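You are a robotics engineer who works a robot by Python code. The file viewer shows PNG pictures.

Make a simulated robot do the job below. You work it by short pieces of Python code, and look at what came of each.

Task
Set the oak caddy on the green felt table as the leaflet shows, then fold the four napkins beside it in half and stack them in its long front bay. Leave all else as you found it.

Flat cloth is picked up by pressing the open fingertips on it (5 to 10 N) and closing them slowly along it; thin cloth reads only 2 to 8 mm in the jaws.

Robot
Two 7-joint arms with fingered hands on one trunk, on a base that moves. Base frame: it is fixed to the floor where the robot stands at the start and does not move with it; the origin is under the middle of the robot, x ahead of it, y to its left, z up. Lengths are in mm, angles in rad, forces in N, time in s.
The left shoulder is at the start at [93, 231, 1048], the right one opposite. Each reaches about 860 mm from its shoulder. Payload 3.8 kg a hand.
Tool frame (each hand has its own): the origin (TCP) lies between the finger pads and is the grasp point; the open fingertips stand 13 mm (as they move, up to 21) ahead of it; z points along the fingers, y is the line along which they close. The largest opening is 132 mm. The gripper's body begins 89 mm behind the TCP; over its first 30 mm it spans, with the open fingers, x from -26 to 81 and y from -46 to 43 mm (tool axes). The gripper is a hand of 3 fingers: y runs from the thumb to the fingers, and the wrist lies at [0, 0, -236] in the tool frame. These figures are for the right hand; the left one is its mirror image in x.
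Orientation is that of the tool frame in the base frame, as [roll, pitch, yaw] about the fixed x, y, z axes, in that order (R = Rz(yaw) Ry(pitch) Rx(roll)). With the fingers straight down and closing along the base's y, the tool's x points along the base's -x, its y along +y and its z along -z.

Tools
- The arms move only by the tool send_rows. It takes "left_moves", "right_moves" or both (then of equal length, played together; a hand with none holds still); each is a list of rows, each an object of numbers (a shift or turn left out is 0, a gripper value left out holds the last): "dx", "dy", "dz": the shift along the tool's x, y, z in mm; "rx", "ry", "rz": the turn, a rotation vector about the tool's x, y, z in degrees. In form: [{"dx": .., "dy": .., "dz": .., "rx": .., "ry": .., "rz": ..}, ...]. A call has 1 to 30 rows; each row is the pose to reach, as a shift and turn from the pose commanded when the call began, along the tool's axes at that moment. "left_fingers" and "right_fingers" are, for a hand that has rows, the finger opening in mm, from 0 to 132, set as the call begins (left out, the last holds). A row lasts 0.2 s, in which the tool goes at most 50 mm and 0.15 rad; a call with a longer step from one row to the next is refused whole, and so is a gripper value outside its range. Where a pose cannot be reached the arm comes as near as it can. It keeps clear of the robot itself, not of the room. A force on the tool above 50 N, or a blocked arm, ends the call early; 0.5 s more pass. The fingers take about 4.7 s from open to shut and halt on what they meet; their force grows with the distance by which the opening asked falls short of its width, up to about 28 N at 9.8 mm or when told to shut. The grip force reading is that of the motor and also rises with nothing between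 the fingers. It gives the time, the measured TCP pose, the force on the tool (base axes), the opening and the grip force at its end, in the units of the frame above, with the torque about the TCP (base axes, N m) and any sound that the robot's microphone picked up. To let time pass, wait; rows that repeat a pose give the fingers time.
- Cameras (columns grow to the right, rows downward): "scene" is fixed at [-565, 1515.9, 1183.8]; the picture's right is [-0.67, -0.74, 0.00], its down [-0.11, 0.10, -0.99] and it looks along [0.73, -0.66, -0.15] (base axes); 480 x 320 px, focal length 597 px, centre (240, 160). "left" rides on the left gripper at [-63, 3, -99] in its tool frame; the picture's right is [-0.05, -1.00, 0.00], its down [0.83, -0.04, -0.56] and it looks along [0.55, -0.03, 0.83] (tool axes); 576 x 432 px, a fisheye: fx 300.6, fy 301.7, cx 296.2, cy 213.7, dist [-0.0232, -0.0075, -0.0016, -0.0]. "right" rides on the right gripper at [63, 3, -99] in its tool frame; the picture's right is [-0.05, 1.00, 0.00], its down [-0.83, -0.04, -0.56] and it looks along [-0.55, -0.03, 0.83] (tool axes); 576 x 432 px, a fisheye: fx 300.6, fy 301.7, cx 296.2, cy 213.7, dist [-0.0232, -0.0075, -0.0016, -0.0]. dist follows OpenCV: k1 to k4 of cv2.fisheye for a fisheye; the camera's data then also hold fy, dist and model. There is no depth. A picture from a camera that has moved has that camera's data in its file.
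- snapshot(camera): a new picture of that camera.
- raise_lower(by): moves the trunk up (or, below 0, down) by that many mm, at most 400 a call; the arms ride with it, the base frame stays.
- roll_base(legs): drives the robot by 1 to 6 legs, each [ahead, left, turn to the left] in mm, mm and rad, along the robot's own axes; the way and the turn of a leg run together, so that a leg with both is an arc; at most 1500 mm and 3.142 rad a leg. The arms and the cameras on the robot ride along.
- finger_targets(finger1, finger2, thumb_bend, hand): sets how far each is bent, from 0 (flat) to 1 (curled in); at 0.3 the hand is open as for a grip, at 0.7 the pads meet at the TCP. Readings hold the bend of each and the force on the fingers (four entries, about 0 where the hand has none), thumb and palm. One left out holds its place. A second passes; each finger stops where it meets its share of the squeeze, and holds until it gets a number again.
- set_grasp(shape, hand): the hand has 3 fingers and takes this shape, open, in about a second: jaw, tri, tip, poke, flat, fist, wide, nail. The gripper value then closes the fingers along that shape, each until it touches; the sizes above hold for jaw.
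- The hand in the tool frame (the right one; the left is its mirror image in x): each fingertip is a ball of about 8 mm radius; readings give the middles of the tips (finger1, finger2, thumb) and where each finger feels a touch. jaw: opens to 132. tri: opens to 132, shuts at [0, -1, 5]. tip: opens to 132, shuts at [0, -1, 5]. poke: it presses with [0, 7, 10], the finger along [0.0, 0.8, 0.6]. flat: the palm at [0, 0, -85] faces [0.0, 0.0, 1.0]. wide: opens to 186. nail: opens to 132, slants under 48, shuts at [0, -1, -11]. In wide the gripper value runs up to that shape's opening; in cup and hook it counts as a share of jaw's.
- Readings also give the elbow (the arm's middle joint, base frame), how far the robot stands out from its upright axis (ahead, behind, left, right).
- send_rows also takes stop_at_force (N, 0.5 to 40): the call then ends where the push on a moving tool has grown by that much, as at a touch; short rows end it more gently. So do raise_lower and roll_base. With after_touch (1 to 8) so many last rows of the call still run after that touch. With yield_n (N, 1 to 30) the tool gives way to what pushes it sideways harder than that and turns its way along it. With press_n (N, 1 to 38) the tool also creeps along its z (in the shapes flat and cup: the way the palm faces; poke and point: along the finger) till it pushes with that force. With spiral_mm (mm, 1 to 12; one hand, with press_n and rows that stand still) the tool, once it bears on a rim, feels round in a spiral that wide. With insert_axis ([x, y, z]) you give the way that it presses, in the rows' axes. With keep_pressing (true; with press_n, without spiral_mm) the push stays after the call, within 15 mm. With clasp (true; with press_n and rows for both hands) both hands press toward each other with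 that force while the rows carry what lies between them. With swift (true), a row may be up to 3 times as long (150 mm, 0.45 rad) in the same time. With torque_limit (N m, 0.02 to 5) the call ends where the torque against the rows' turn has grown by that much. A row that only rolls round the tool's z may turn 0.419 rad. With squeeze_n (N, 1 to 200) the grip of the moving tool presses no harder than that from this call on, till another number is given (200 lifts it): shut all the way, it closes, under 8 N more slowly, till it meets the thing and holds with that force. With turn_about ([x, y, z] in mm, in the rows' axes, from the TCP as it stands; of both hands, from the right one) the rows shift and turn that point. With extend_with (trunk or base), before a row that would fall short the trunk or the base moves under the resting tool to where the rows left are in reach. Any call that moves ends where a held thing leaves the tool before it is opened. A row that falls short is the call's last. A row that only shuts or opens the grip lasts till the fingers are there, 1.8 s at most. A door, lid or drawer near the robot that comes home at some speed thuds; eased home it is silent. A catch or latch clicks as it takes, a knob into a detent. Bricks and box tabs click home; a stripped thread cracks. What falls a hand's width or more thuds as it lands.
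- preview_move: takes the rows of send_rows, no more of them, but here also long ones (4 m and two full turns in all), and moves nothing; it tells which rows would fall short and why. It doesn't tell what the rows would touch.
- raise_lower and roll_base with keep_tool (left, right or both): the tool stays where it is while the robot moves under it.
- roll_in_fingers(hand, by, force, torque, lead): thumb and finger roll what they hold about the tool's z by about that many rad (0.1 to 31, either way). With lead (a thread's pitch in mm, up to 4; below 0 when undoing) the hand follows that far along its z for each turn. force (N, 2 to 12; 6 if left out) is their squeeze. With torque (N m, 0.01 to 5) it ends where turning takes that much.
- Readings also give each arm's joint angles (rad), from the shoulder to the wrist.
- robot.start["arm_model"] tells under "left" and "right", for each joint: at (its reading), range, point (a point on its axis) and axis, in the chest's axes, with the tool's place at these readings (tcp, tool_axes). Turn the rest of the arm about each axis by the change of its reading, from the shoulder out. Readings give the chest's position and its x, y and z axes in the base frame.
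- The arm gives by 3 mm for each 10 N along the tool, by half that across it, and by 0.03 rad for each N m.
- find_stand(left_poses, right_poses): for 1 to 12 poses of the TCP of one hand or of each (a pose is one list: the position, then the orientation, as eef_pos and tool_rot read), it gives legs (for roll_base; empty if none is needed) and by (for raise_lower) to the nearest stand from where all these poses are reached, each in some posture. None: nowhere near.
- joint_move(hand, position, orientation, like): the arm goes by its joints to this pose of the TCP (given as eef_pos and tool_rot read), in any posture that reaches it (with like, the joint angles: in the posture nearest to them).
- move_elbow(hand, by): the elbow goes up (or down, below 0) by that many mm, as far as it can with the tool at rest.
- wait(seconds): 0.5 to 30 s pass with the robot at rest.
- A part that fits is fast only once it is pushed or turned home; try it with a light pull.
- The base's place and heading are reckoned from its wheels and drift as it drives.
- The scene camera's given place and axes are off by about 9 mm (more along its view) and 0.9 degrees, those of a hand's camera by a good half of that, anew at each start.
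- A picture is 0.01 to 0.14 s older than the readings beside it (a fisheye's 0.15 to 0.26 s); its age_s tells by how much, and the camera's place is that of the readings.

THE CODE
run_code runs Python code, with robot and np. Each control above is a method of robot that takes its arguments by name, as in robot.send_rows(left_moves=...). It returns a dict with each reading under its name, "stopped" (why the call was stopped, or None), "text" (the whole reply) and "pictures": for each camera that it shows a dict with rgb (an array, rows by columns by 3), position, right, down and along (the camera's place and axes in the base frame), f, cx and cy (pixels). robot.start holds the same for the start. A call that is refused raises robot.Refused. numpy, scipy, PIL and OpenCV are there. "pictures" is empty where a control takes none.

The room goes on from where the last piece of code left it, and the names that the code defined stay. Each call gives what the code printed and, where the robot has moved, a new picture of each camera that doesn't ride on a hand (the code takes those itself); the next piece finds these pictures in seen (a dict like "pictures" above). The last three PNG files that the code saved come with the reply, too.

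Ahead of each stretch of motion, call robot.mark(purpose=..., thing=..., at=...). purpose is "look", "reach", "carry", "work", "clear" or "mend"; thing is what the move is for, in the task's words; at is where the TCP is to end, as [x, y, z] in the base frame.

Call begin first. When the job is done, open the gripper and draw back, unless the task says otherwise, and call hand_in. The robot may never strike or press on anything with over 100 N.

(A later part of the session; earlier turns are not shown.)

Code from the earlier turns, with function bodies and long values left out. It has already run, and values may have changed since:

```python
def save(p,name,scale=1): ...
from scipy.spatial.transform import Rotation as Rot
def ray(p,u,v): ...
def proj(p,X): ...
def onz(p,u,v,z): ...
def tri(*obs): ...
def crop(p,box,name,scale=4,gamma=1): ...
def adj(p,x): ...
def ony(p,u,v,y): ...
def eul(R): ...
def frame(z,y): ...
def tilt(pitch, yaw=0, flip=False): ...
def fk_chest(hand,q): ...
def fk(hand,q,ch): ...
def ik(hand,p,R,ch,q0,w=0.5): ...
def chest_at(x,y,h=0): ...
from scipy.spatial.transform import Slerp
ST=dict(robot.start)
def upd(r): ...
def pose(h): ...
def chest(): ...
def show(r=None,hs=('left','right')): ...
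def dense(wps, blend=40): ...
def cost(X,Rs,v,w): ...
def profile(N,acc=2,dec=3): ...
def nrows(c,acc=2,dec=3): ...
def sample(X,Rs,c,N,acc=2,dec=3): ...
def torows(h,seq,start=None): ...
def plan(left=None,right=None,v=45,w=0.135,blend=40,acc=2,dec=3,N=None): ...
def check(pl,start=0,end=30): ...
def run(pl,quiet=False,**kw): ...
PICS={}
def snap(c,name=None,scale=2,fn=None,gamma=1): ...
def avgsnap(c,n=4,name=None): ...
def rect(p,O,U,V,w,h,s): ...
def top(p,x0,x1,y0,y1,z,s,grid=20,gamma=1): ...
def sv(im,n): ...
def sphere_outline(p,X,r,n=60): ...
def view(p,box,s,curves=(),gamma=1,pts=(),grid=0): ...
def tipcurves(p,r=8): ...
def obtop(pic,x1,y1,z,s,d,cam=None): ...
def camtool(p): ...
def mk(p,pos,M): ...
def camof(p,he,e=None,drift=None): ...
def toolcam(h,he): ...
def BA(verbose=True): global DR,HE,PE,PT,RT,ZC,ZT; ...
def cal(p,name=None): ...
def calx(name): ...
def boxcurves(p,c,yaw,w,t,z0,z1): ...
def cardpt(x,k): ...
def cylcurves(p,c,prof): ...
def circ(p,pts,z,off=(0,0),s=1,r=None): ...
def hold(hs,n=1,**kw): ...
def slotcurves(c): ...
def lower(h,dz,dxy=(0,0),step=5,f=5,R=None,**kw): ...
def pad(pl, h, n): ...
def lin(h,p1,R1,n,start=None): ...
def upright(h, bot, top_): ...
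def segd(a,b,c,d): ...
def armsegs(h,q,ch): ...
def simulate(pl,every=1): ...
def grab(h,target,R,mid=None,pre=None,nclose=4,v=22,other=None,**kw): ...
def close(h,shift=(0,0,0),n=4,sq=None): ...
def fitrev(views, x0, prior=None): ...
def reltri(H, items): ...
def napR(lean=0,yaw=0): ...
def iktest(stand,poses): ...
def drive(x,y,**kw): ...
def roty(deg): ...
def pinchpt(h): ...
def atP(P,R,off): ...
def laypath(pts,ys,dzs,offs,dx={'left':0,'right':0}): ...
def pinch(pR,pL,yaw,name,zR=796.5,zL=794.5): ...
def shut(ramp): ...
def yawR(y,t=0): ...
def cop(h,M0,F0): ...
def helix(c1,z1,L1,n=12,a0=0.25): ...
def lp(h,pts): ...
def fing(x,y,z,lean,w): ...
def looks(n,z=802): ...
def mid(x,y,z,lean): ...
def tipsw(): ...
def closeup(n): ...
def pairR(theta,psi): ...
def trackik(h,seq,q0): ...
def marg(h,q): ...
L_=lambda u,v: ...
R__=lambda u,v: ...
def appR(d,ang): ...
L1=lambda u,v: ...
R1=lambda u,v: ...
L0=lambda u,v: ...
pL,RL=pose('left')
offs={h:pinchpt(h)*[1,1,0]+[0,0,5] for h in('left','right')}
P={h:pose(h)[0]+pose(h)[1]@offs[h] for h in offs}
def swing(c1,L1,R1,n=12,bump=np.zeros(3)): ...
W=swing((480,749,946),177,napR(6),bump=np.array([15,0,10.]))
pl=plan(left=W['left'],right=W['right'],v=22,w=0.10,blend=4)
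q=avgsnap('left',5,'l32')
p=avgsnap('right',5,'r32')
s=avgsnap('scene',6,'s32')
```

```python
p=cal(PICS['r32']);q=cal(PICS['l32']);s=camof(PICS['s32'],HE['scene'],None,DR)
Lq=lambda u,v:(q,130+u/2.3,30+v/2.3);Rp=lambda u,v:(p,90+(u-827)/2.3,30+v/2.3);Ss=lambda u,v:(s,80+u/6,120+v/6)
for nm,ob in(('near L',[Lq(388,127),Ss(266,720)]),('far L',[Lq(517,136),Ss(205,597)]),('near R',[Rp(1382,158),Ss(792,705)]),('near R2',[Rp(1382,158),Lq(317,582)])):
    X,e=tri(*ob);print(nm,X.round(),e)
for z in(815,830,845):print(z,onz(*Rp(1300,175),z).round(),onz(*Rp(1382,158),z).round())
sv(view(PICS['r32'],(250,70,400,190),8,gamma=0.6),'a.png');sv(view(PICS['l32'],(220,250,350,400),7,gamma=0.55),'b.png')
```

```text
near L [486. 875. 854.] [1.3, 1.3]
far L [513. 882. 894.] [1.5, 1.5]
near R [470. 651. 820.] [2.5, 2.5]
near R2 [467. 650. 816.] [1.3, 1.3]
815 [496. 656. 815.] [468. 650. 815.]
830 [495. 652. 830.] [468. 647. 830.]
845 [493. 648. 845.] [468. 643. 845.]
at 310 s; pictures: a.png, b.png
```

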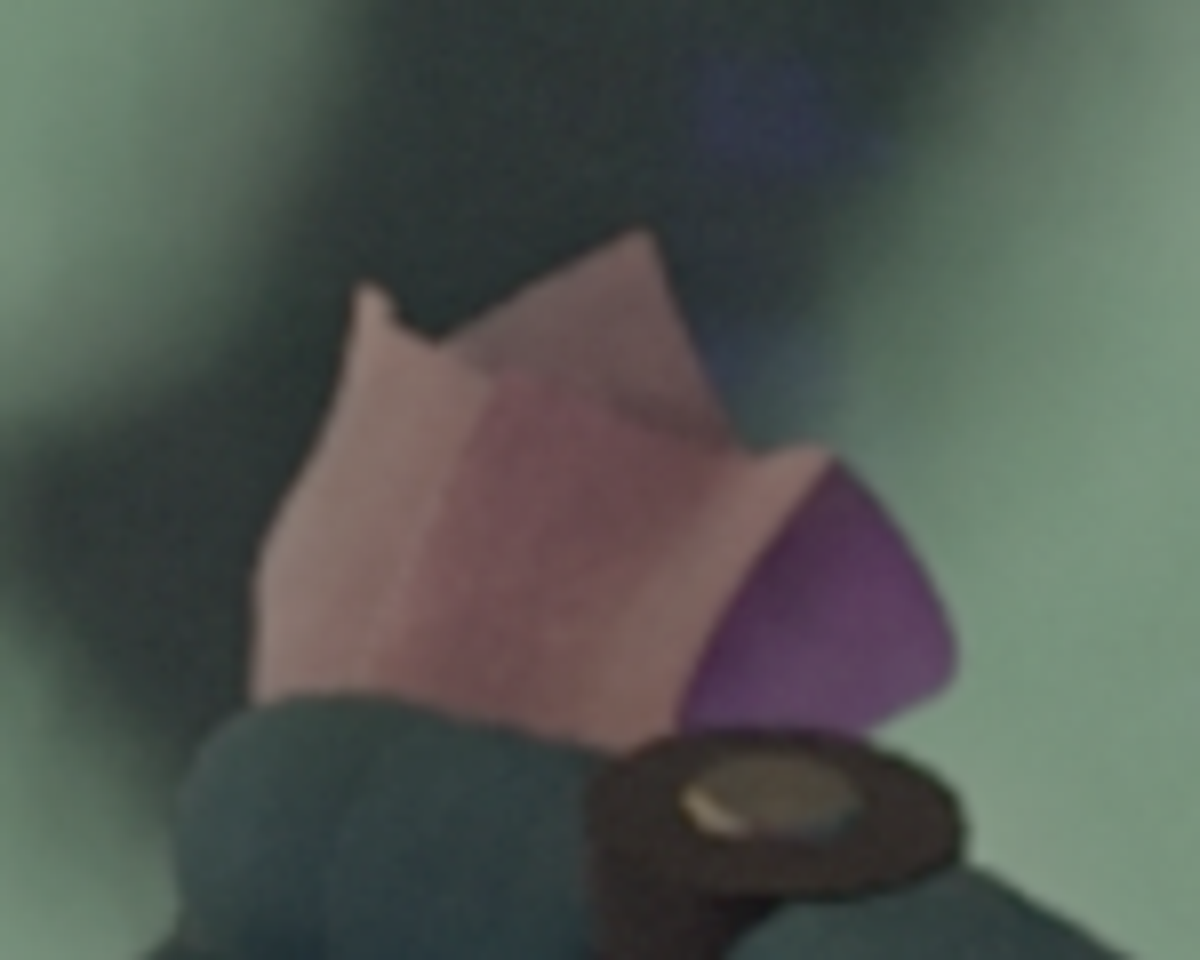

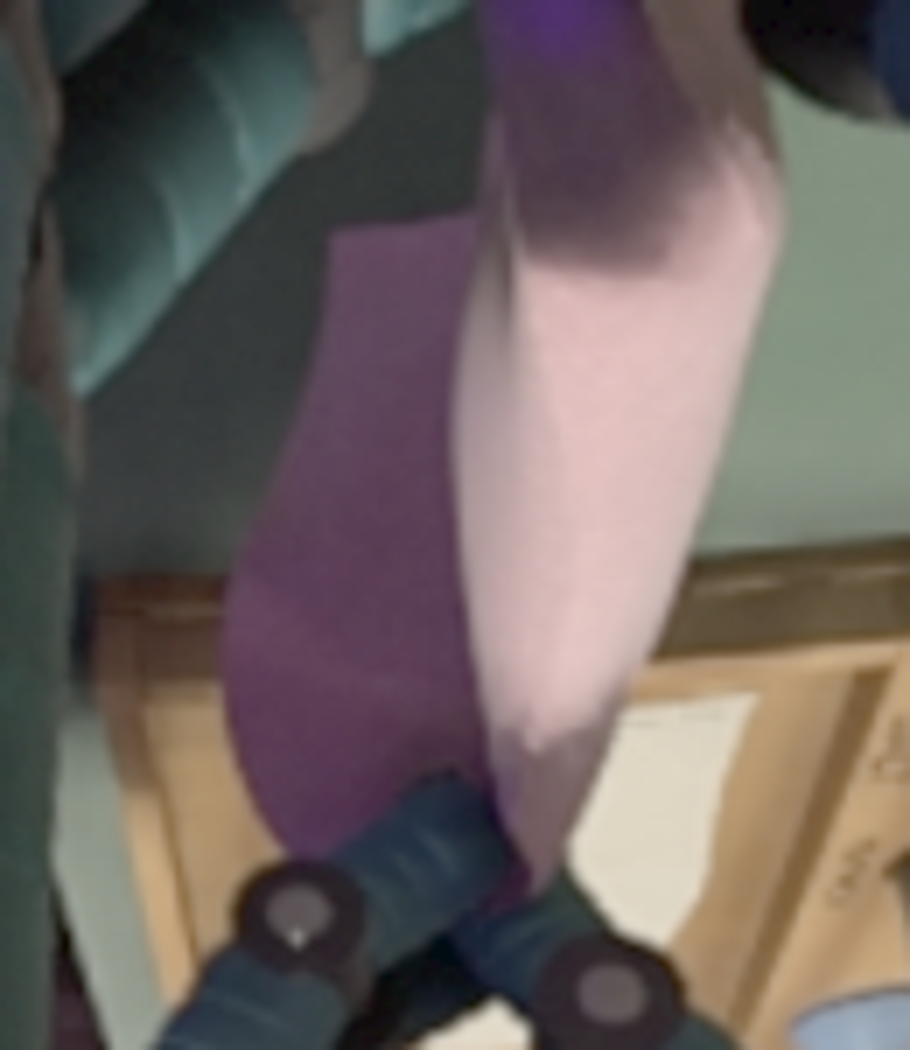

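```python
robot.mark(purpose='carry',thing='pink napkin back to the front bay',at=[548,204,963])
run(plan(left=[(pose('left')[0]+[0,0,6],pose('left')[1])],right=[(pose('right')[0]+[0,0,12],pose('right')[1])],v=8),quiet=True)
drive(-3,298)
tipsw()
q=avgsnap('left',4,'l33');p=avgsnap('right',4,'r33');s=avgsnap('scene',6,'s33')
sv(np.hstack([q['rgb'],p['rgb']]),'a.png');sv(view(s,(210,130,370,250),8,gamma=0.6),'b.png')
sv(np.hstack([top(cal(q),400,680,280,500,797,3,grid=20,gamma=0.6),top(cal(p),400,680,140,360,797,3,grid=20,gamma=0.6)]),'c.png')
```

```text
t 316.0 stopped: None
  left [544.8 382.4 957.3] [-3.041, -0.002, -1.574] F [-0.5, 0.1, 0.3] M [-0.02, -0.08, 0.0] w 0.0 gf 21.9 q [ 2.2   0.92 -1.12  1.58 -1.45  1.8   1.18]
  right [547.3 206.2 963.4] [-3.042, 0.0, -1.574] F [-0.3, 0.5, -0.1] M [-0.09, -0.07, -0.01] w 0.0 gf 22.4 q [ 2.4   0.99 -1.44  1.57  1.86 -1.62 -2.03]
  | robot x, y, heading: [-1.9, 299.0, -0.005]
  | chest position: [46.4, 301.7, 1027.5]
left [[544.3, 394.2, 952.5], [542.2, 370.5, 950.9], [553.1, 382.4, 953.4]] [0.1, 0.1, 0.1, 0.1, 0.1, 0.1]
right [[548.2, 193.8, 961.1], [543.7, 218.1, 957.6], [549.0, 206.0, 959.2]] [0.0, 0.0, 0.0, 0.1, 0.0, 0.0]
at 318 s; pictures: scene, a.png, b.png, c.png
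```

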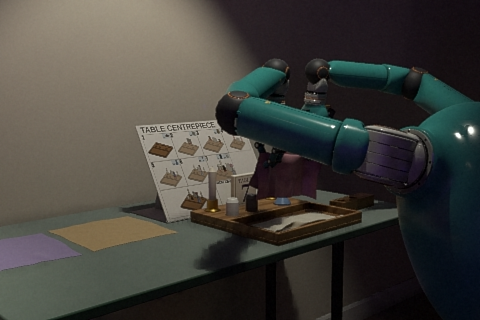

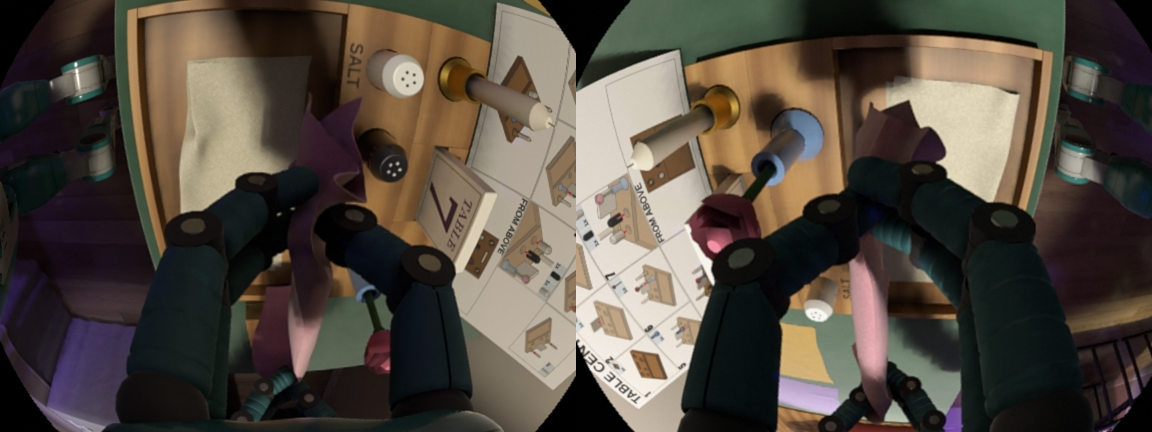

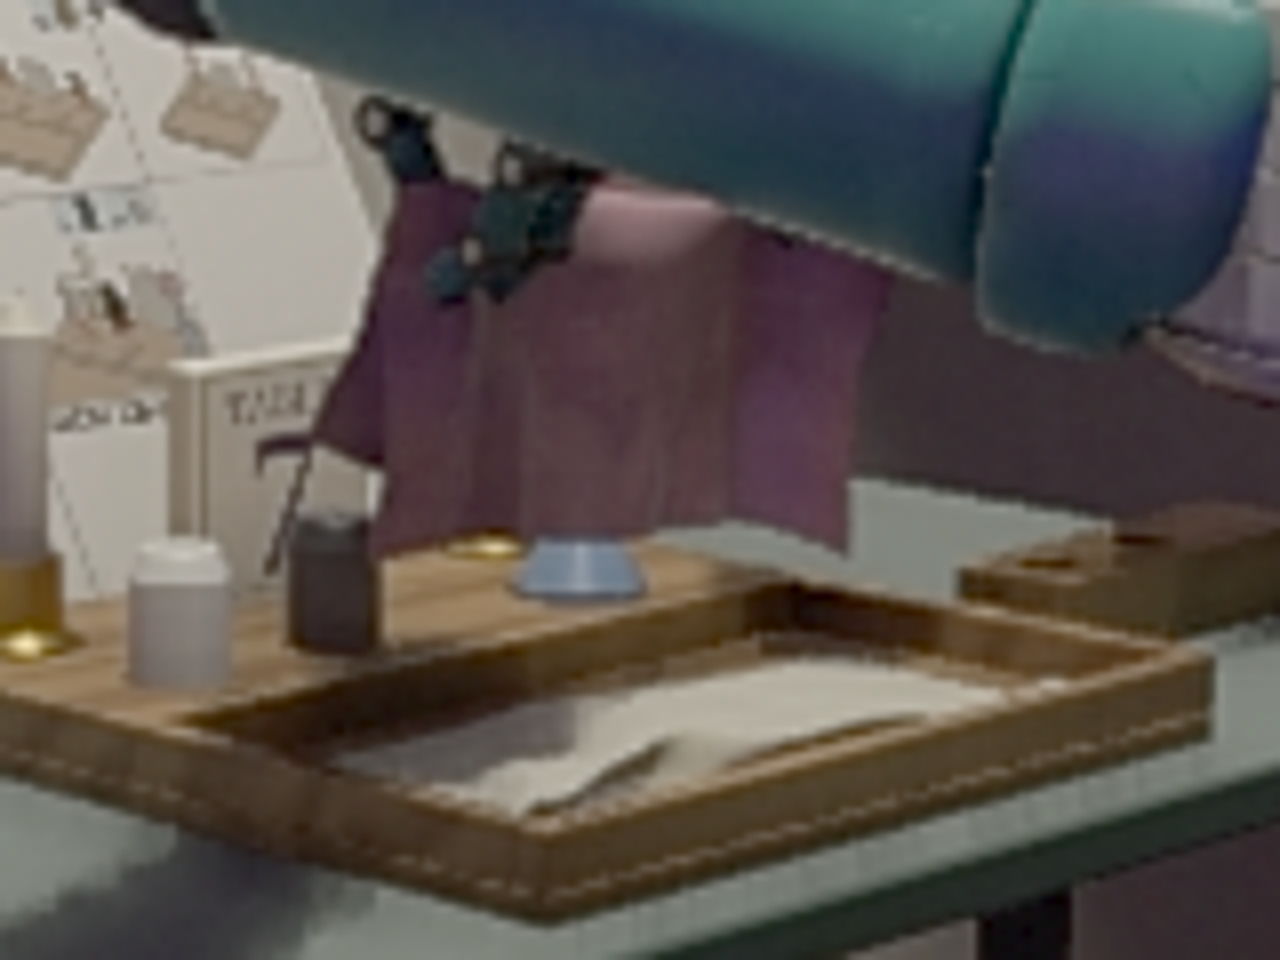

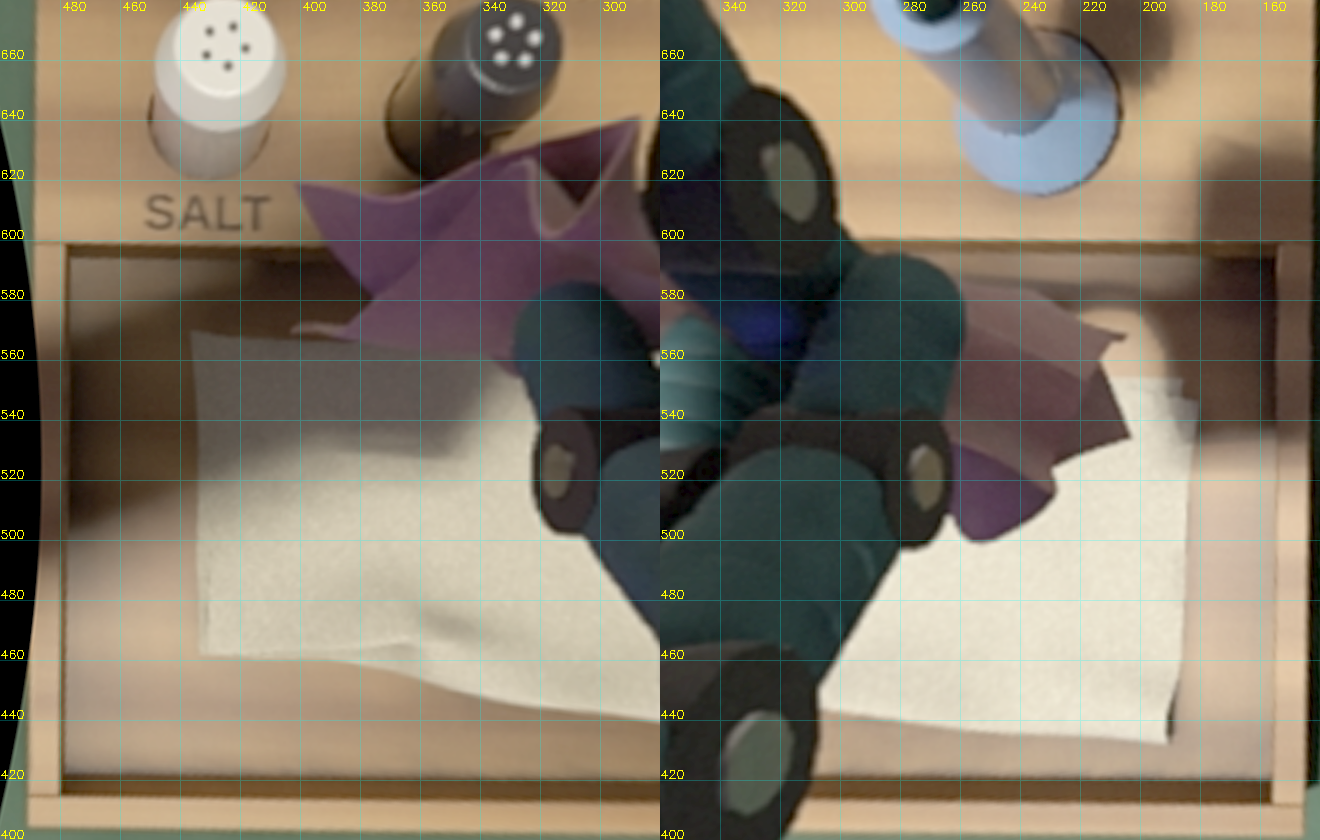

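```python
offs={'left':np.array([0,-2.7,5.]),'right':np.array([0,0,5.])}
robot.mark(purpose='carry',thing='pink napkin: lay it on the white one in the front bay',at=[445,224,823])
pl=plan(right=lp('right',[(562,201,932,13),(557,212,918,13),(543,224,900,13),(520,224,877,13)]),left=lp('left',[(556,378,917,6),(558,388,904,7),(555,400,891,8),(535,400,869,10)]),v=12,blend=5)
print(['%.0f'%np.linalg.norm(a[0]+a[1]@offs['left']-b[0]-b[1]@offs['right']) for a,b in zip(pl['left'],pl['right'])])
run(pl)
q=avgsnap('left',4,'l34');p=avgsnap('right',4,'r34');s=avgsnap('scene',6,'s34')
sv(np.hstack([view(q,(130,30,490,430),2.3,gamma=0.55),view(p,(90,30,450,430),2.3,gamma=0.55)]),'a.png');sv(view(s,(210,130,370,250),8,gamma=0.6),'b.png')
```

```text
['177', '177', '178', '175', '172', '173', '175', '177', '177', '177', '177', '177']
t 320.2 stopped: None
  left [531.3 399.6 873.2] [-2.969, -0.005, -1.571] F [-0.5, 0.1, 0.5] M [-0.02, -0.07, 0.0] w 0.0 gf 22.2 q [ 2.07  1.03 -1.23  1.84 -1.58  1.59  1.29]
  right [518.8 223.7 881.8] [-2.916, 0.004, -1.571] F [-0.2, 0.2, 0.1] M [-0.03, -0.05, -0.01] w 0.0 gf 21.8 q [ 2.3   1.01 -1.48  1.89  1.63 -1.43 -1.76]
  | left joints allow a turn about the tool's z of: [4.189, -1.745]
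  | right joints allow a turn about the tool's z of: [4.712, -1.222]
  | robot x, y, heading: [-1.9, 298.8, -0.005]
  | chest position: [46.8, 301.2, 1028.3]
at 321 s; pictures: scene, a.png, b.png
```

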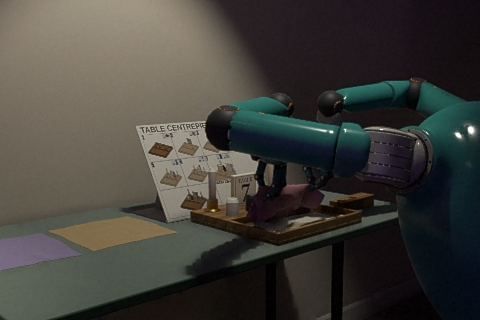

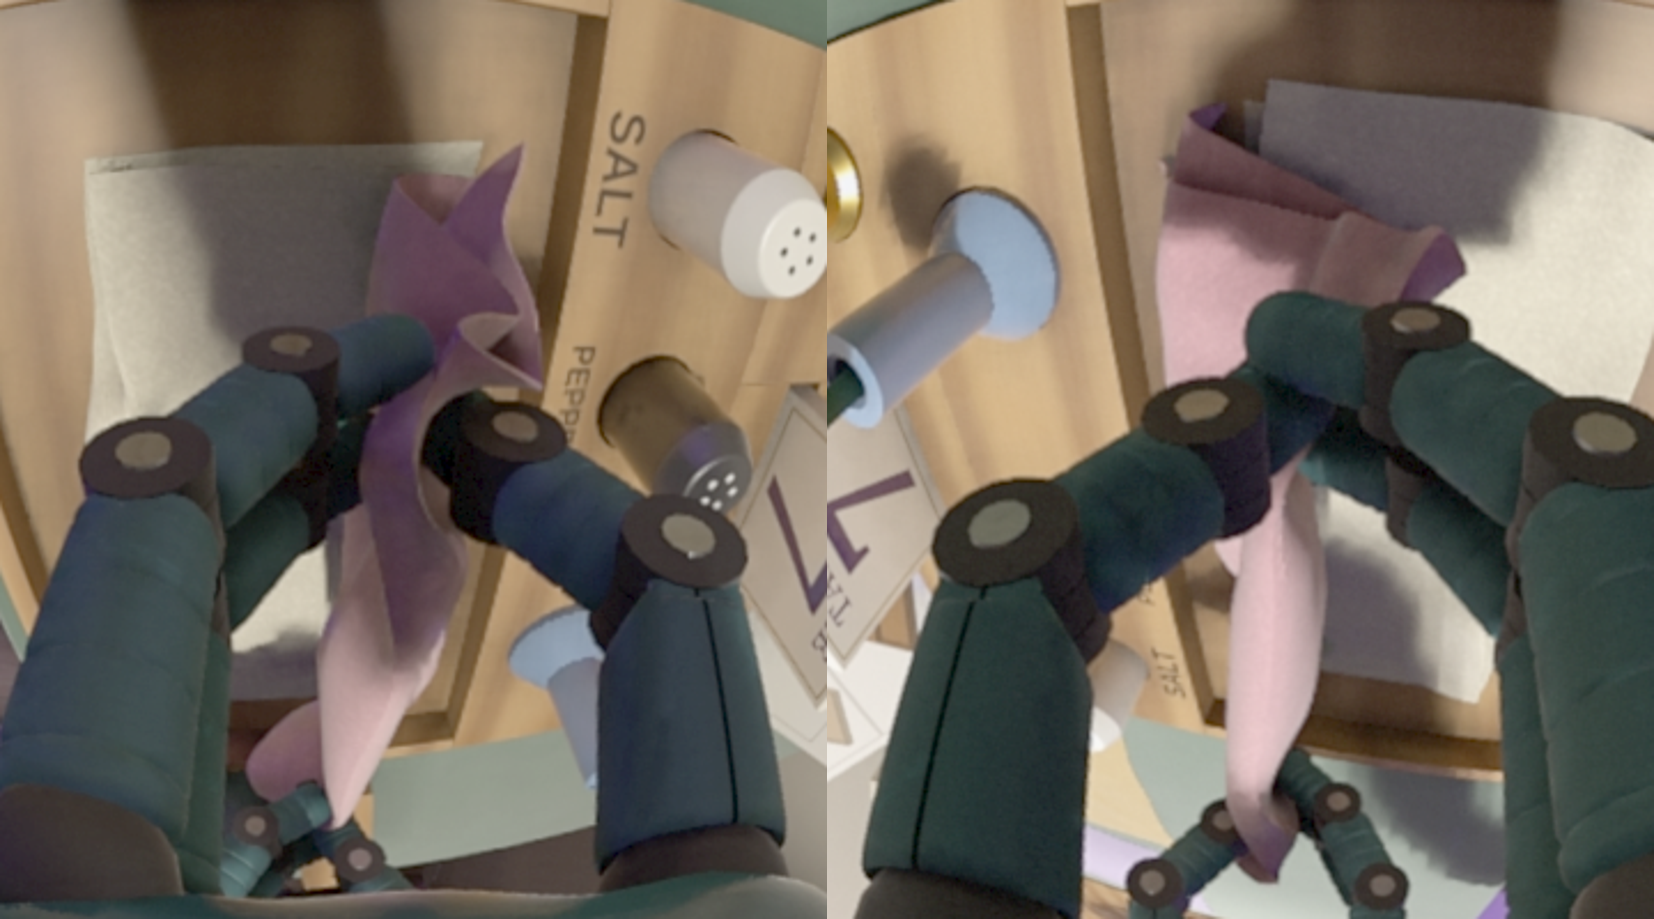

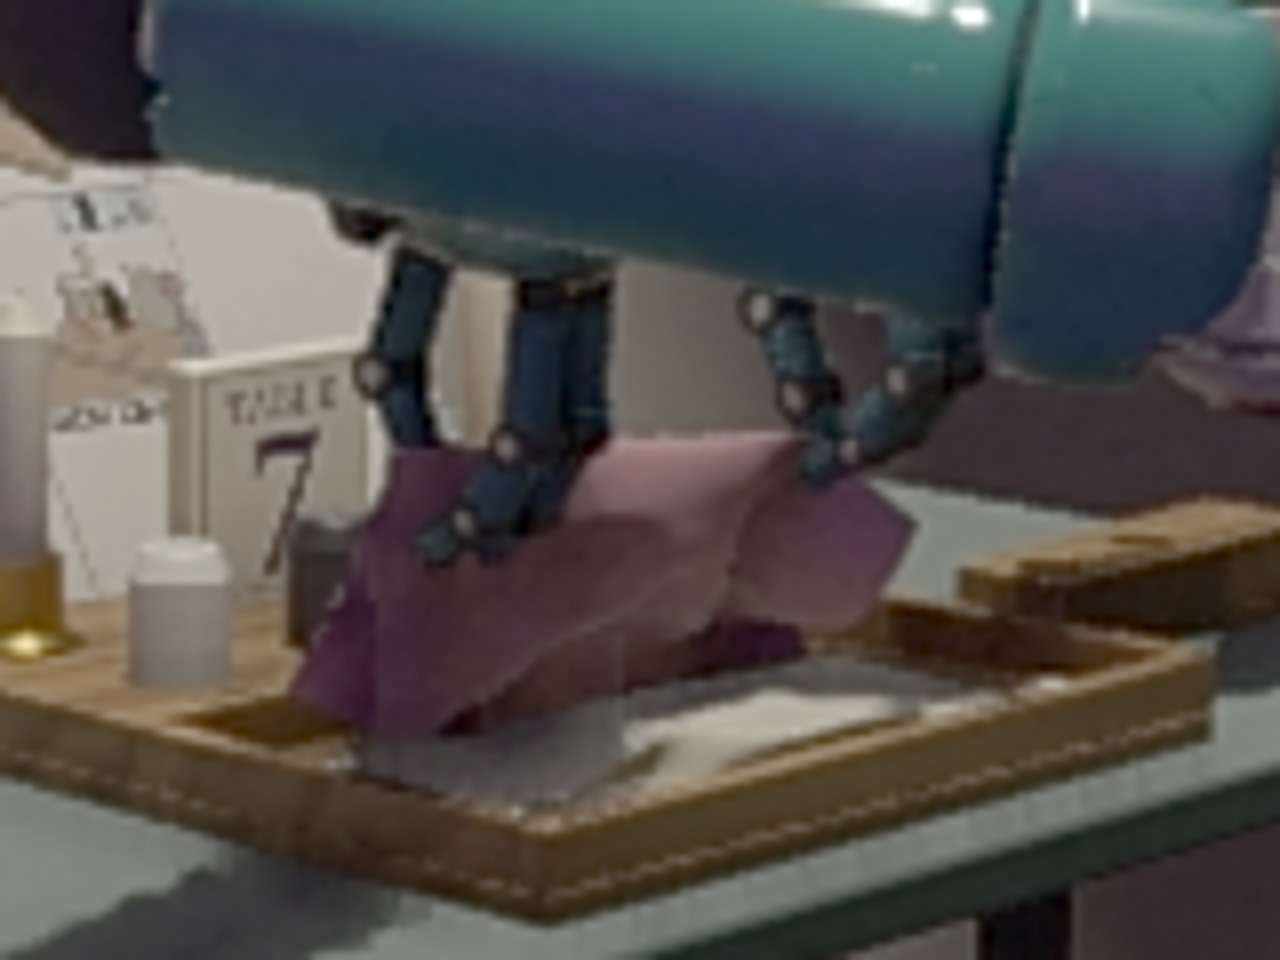

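```python
p=cal(PICS['r34']);q=cal(PICS['l34'])
sv(np.hstack([top(q,440,640,300,480,799,4,grid=20,gamma=0.6),top(p,440,640,150,330,799,4,grid=20,gamma=0.6)]),'a.png')
sv(view(PICS['r34'],(215,55,385,215),7,gamma=0.5),'b.png');sv(view(PICS['s34'],(245,175,335,230),15,gamma=0.5),'c.png')
```

```text
at 321 s; pictures: a.png, b.png, c.png
```

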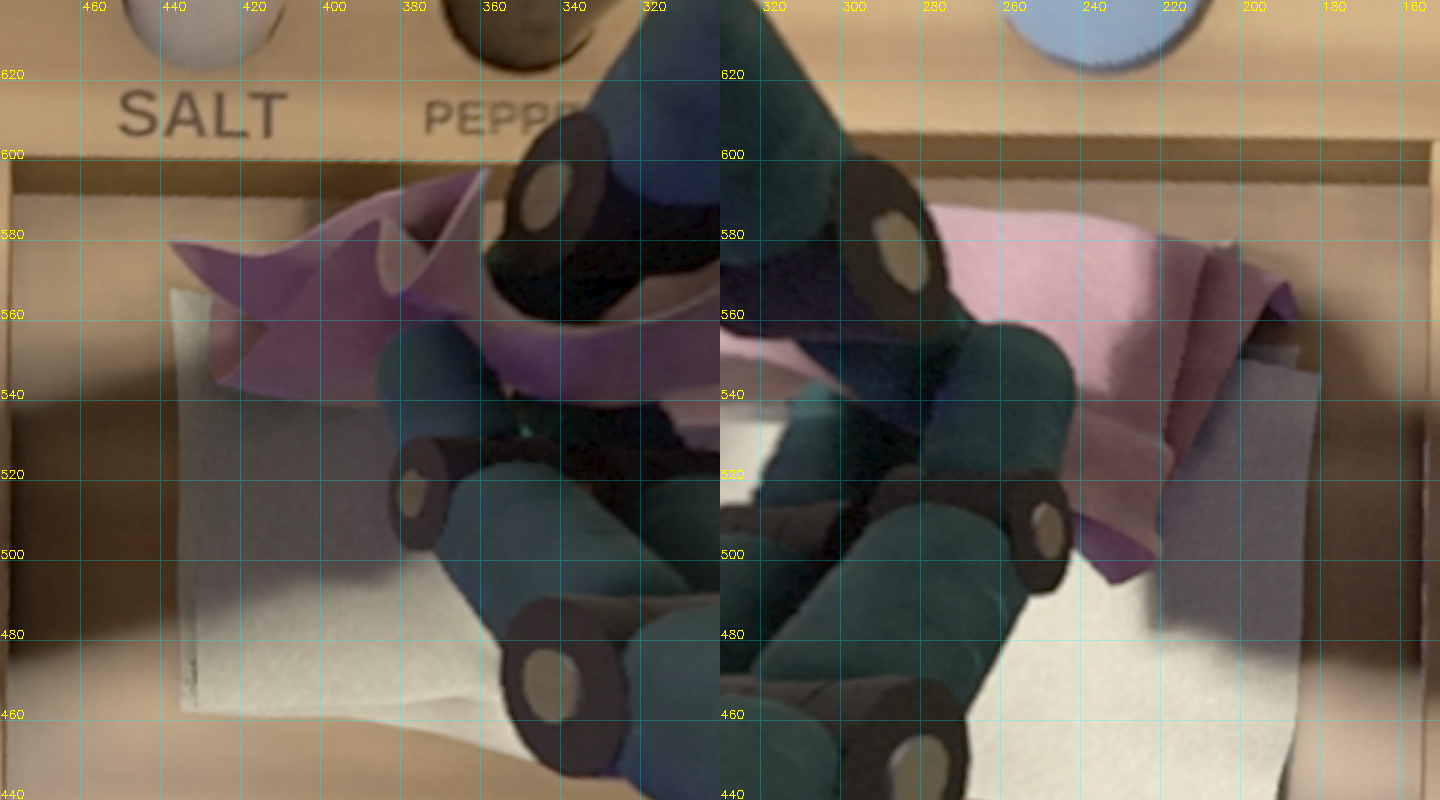

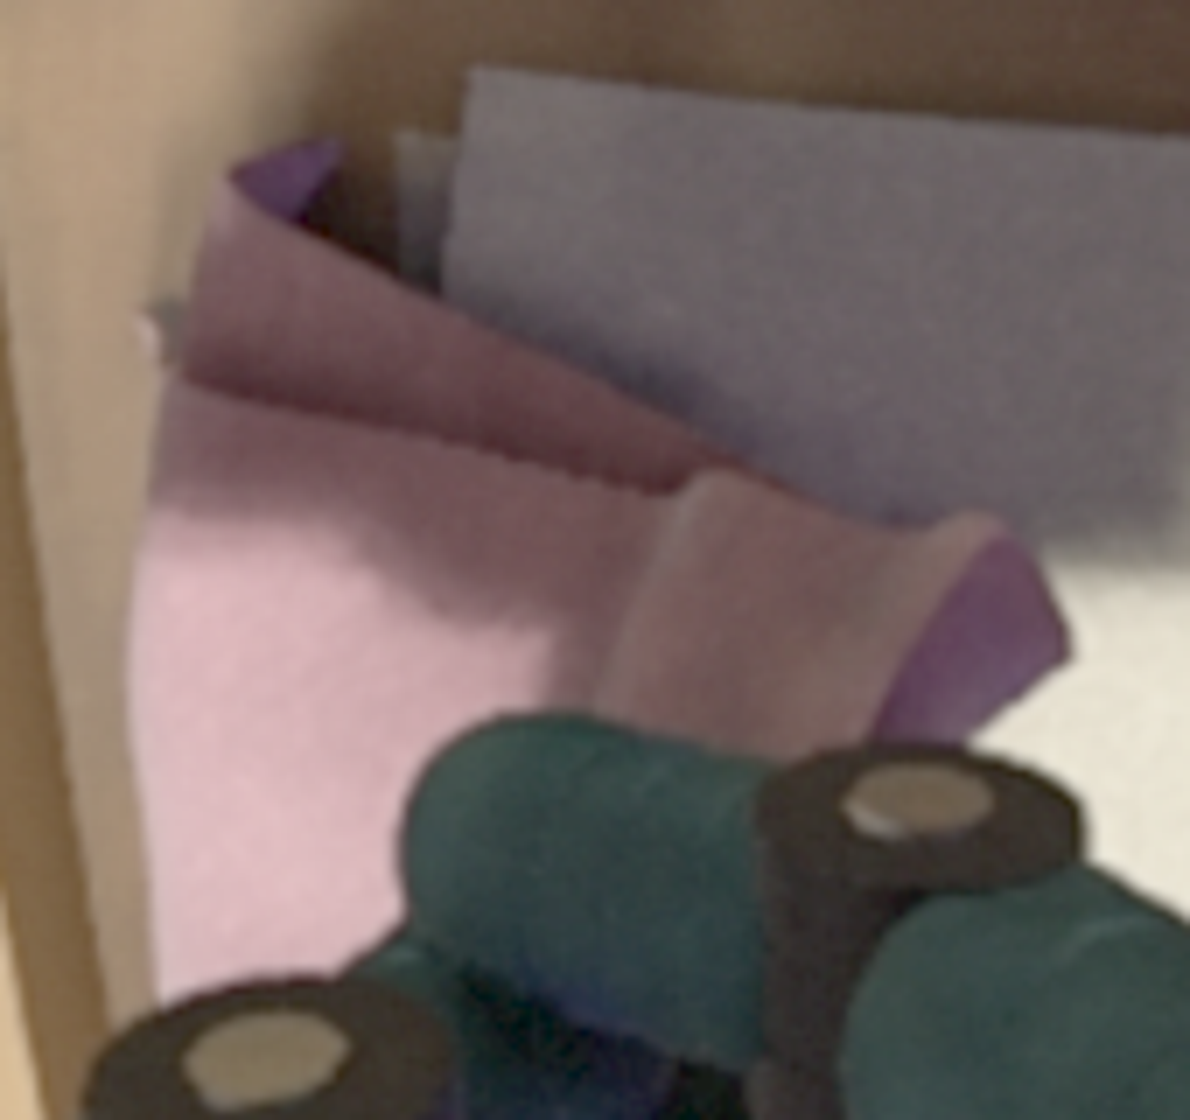

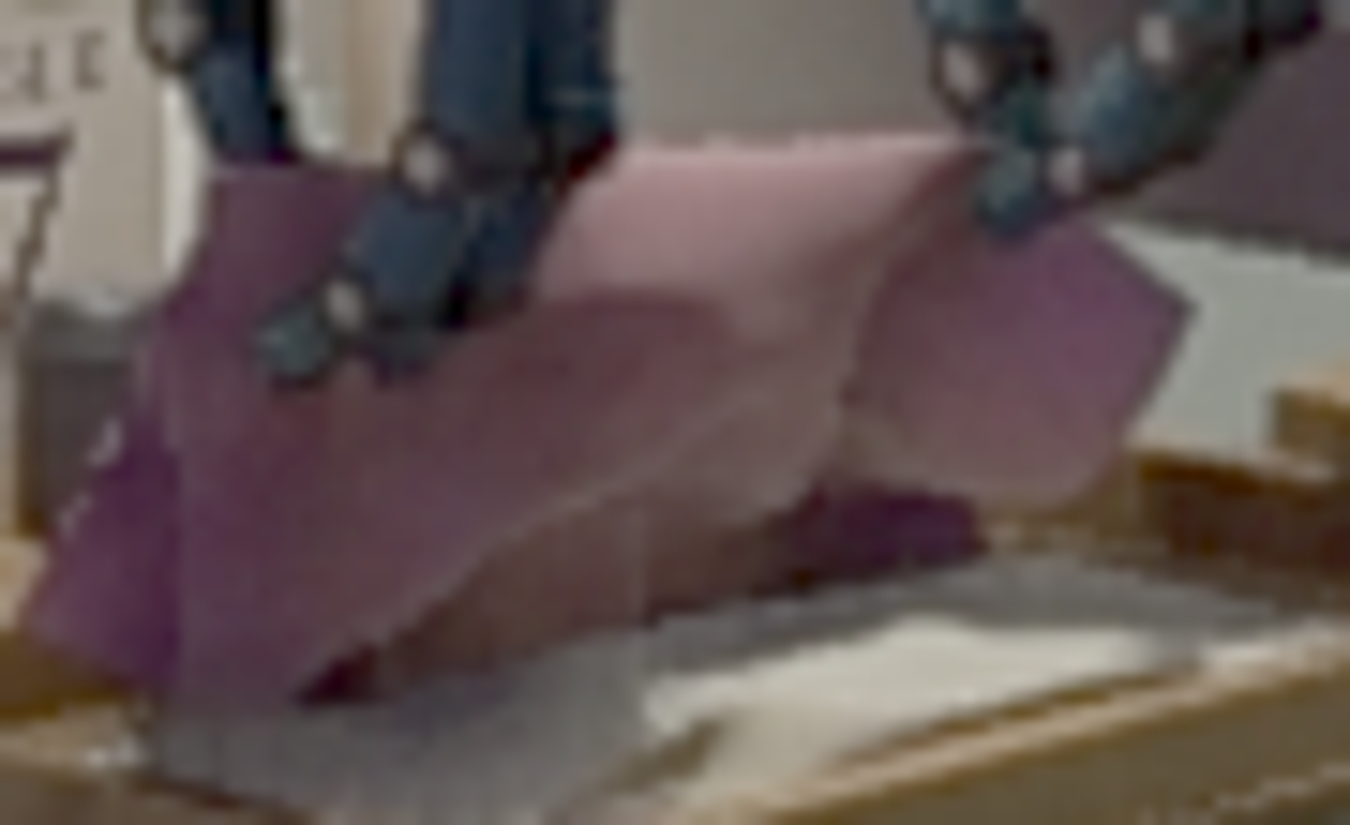

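```python
pl=plan(right=lp('right',[(482,224,869,13),(454,225,848,11),(442,225,824,8)]),left=lp('left',[(505,400,851,14),(483,399,830,18),(474,398,814,20)]),v=11,blend=10)
print(['%.0f'%np.linalg.norm(a[0]+a[1]@offs['left']-b[0]-b[1]@offs['right']) for a,b in zip(pl['left'],pl['right'])])
run(pl)
tipsw()
looks('35',801)
```

```text
['177', '177', '178', '178', '178', '178', '178', '178', '177', '177', '176', '176']
t 323.4 stopped: None
  left [470.1 397.9 818.1] [-2.795, 0.005, -1.569] F [-0.2, 0.0, 0.3] M [-0.01, -0.02, -0.01] w 0.0 gf 21.8 q [ 1.99  1.07 -1.31  2.23 -1.86  1.53  1.64]
  right [442.  225.  828.7] [-2.998, -0.005, -1.572] F [-0.1, 0.2, -0.2] M [-0.03, -0.04, -0.01] w 0.0 gf 22.2 q [ 2.25  1.02 -1.54  2.12  1.61 -1.37 -1.55]
  | left joints allow a turn about the tool's z of: [4.712, -1.396]
  | right joints allow a turn about the tool's z of: [4.538, -1.396]
  | robot x, y, heading: [-1.9, 298.8, -0.005]
  | chest position: [46.8, 301.2, 1028.0]
left [[470.7, 409.7, 813.4], [469.2, 386.0, 811.2], [479.0, 397.6, 816.6]] [0.0, 0.0, 0.1, 0.0, 0.0, 0.1]
right [[443.0, 212.6, 826.5], [438.6, 236.9, 822.7], [443.9, 224.8, 824.5]] [0.0, 0.0, 0.0, 0.0, 0.0, 0.0]
at 323 s; pictures: scene, a.png, b.png, c.png
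```

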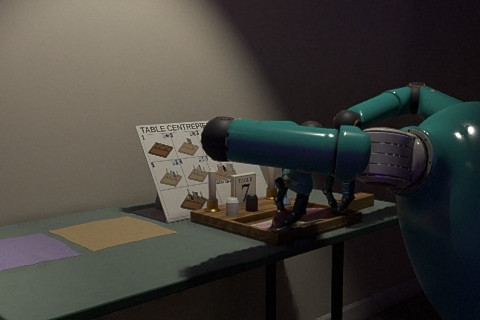

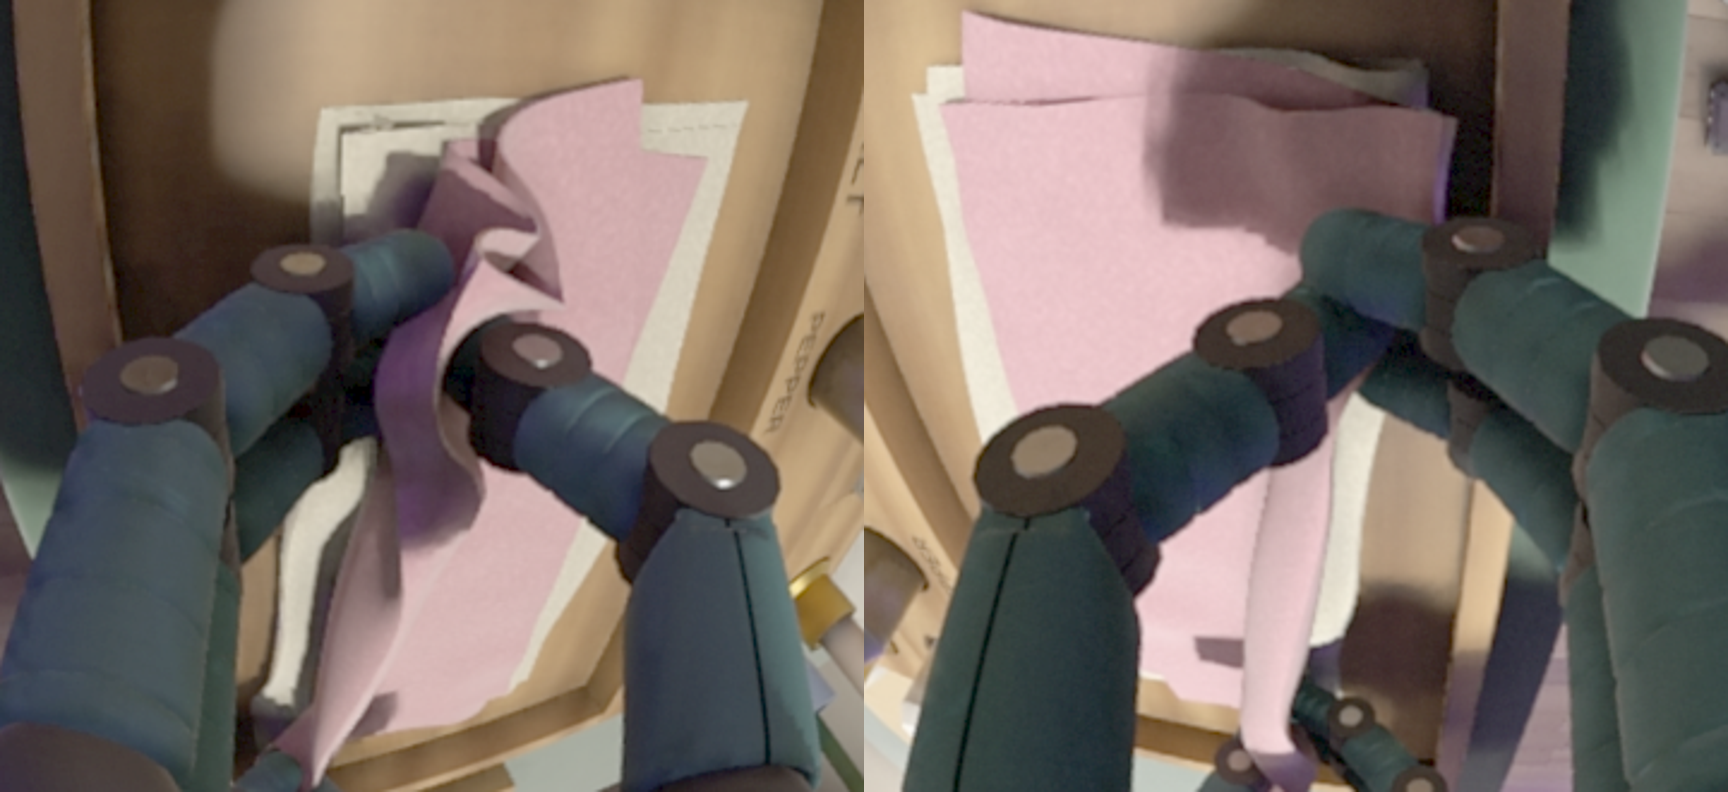

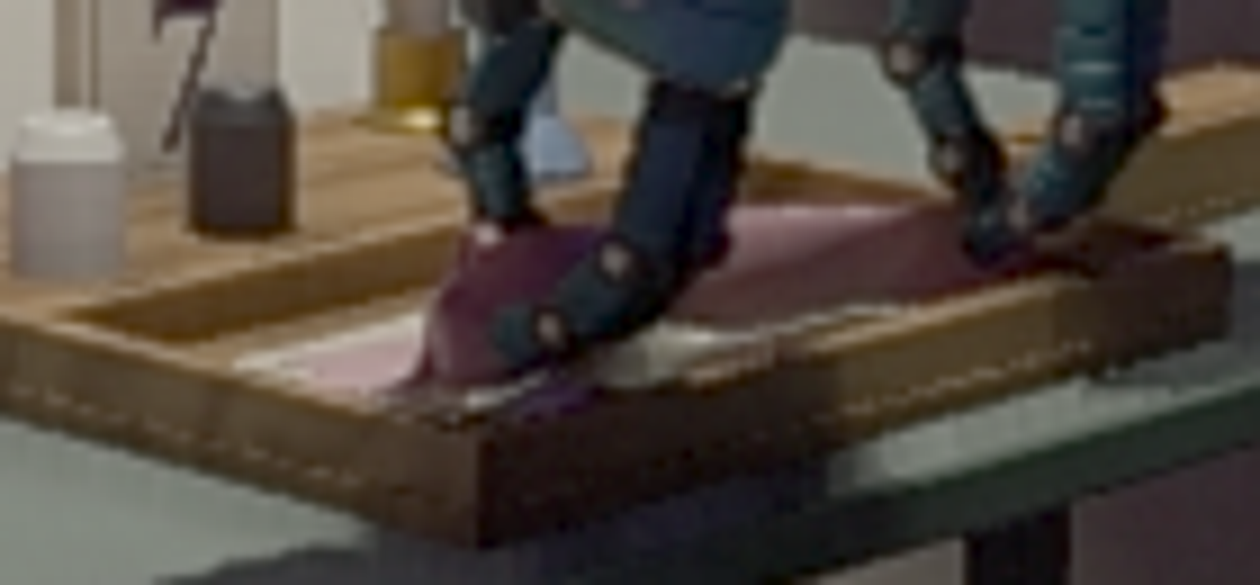

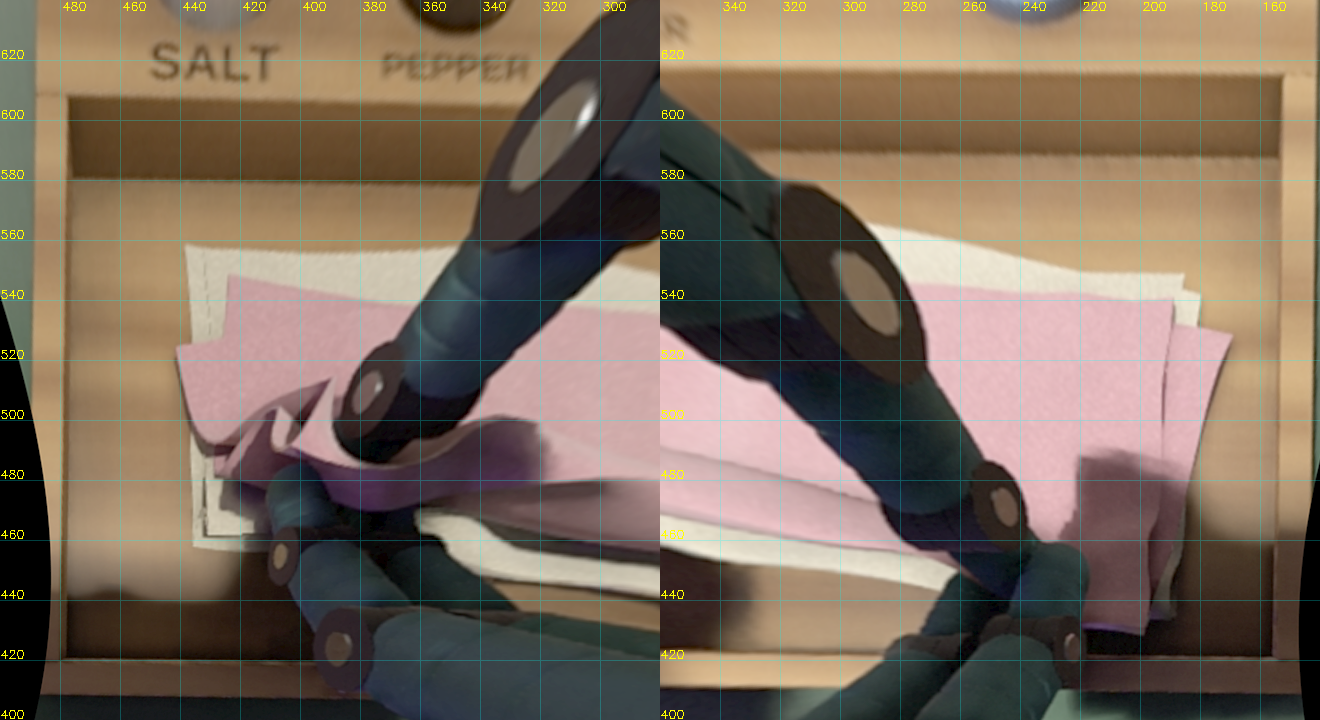

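```python
def thumb(x,y,z,lean,w): return atP([x,y,z],napR(lean),np.array([0,-(w/2+8),4.5]))
robot.mark(purpose='clear',thing='pink napkin: let go, tipping the fold down toward me',at=[440,225,850])
pl={'left':[thumb(x,398,z,l,w) for x,z,l,w in[(480,817,18,2),(479,821,14,7),(475,827,9,13),(468,832,4,19),(459,836,0,24),(450,838,0,30),(442,839,0,30),(437,842,0,30),(435,848,0,30)]],
    'right':[mid(x,225,z,l) for x,z,l in[(442,824,7),(442,825,5),(442,827,3),(442,830,1),(442,834,0),(443,839,0),(444,844,0),(446,849,0),(448,853,0)]]}
run(pl,left_fingers=30,right_fingers=22)
tipsw()
looks('36',801)
```

```text
t 325.7 stopped: None
  left [411.7 398.2 851.8] [-3.14, -0.002, -1.574] F [-0.6, -0.1, 0.0] M [0.02, -0.1, 0.0] w 30.8 gf 0.1 q [ 2.06  1.08 -1.23  2.15 -1.4   1.59  1.54]
  right [447.7 224.4 858. ] [3.136, 0.001, -1.571] F [-0.2, 0.2, -0.1] M [-0.04, -0.03, 0.0] w 22.0 gf 0.1 q [ 2.27  1.02 -1.48  1.97  1.82 -1.46 -1.72]
  | left joints allow a turn about the tool's z of: [4.538, -1.396]
  | right joints allow a turn about the tool's z of: [5.061, -1.222]
  | robot x, y, heading: [-1.9, 298.8, -0.005]
  | chest position: [46.8, 301.1, 1026.4]
left [[388.5, 410.2, 846.7], [388.0, 386.1, 847.4], [435.9, 398.6, 847.5]] [0.1, 0.0, 0.0, 0.0, 0.0, 0.1]
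right [[428.2, 212.2, 852.9], [428.3, 235.9, 853.3], [467.5, 225.0, 853.6]] [0.0, 0.0, 0.0, 0.1, 0.0, 0.0]
at 326 s; pictures: scene, a.png, b.png, c.png
```

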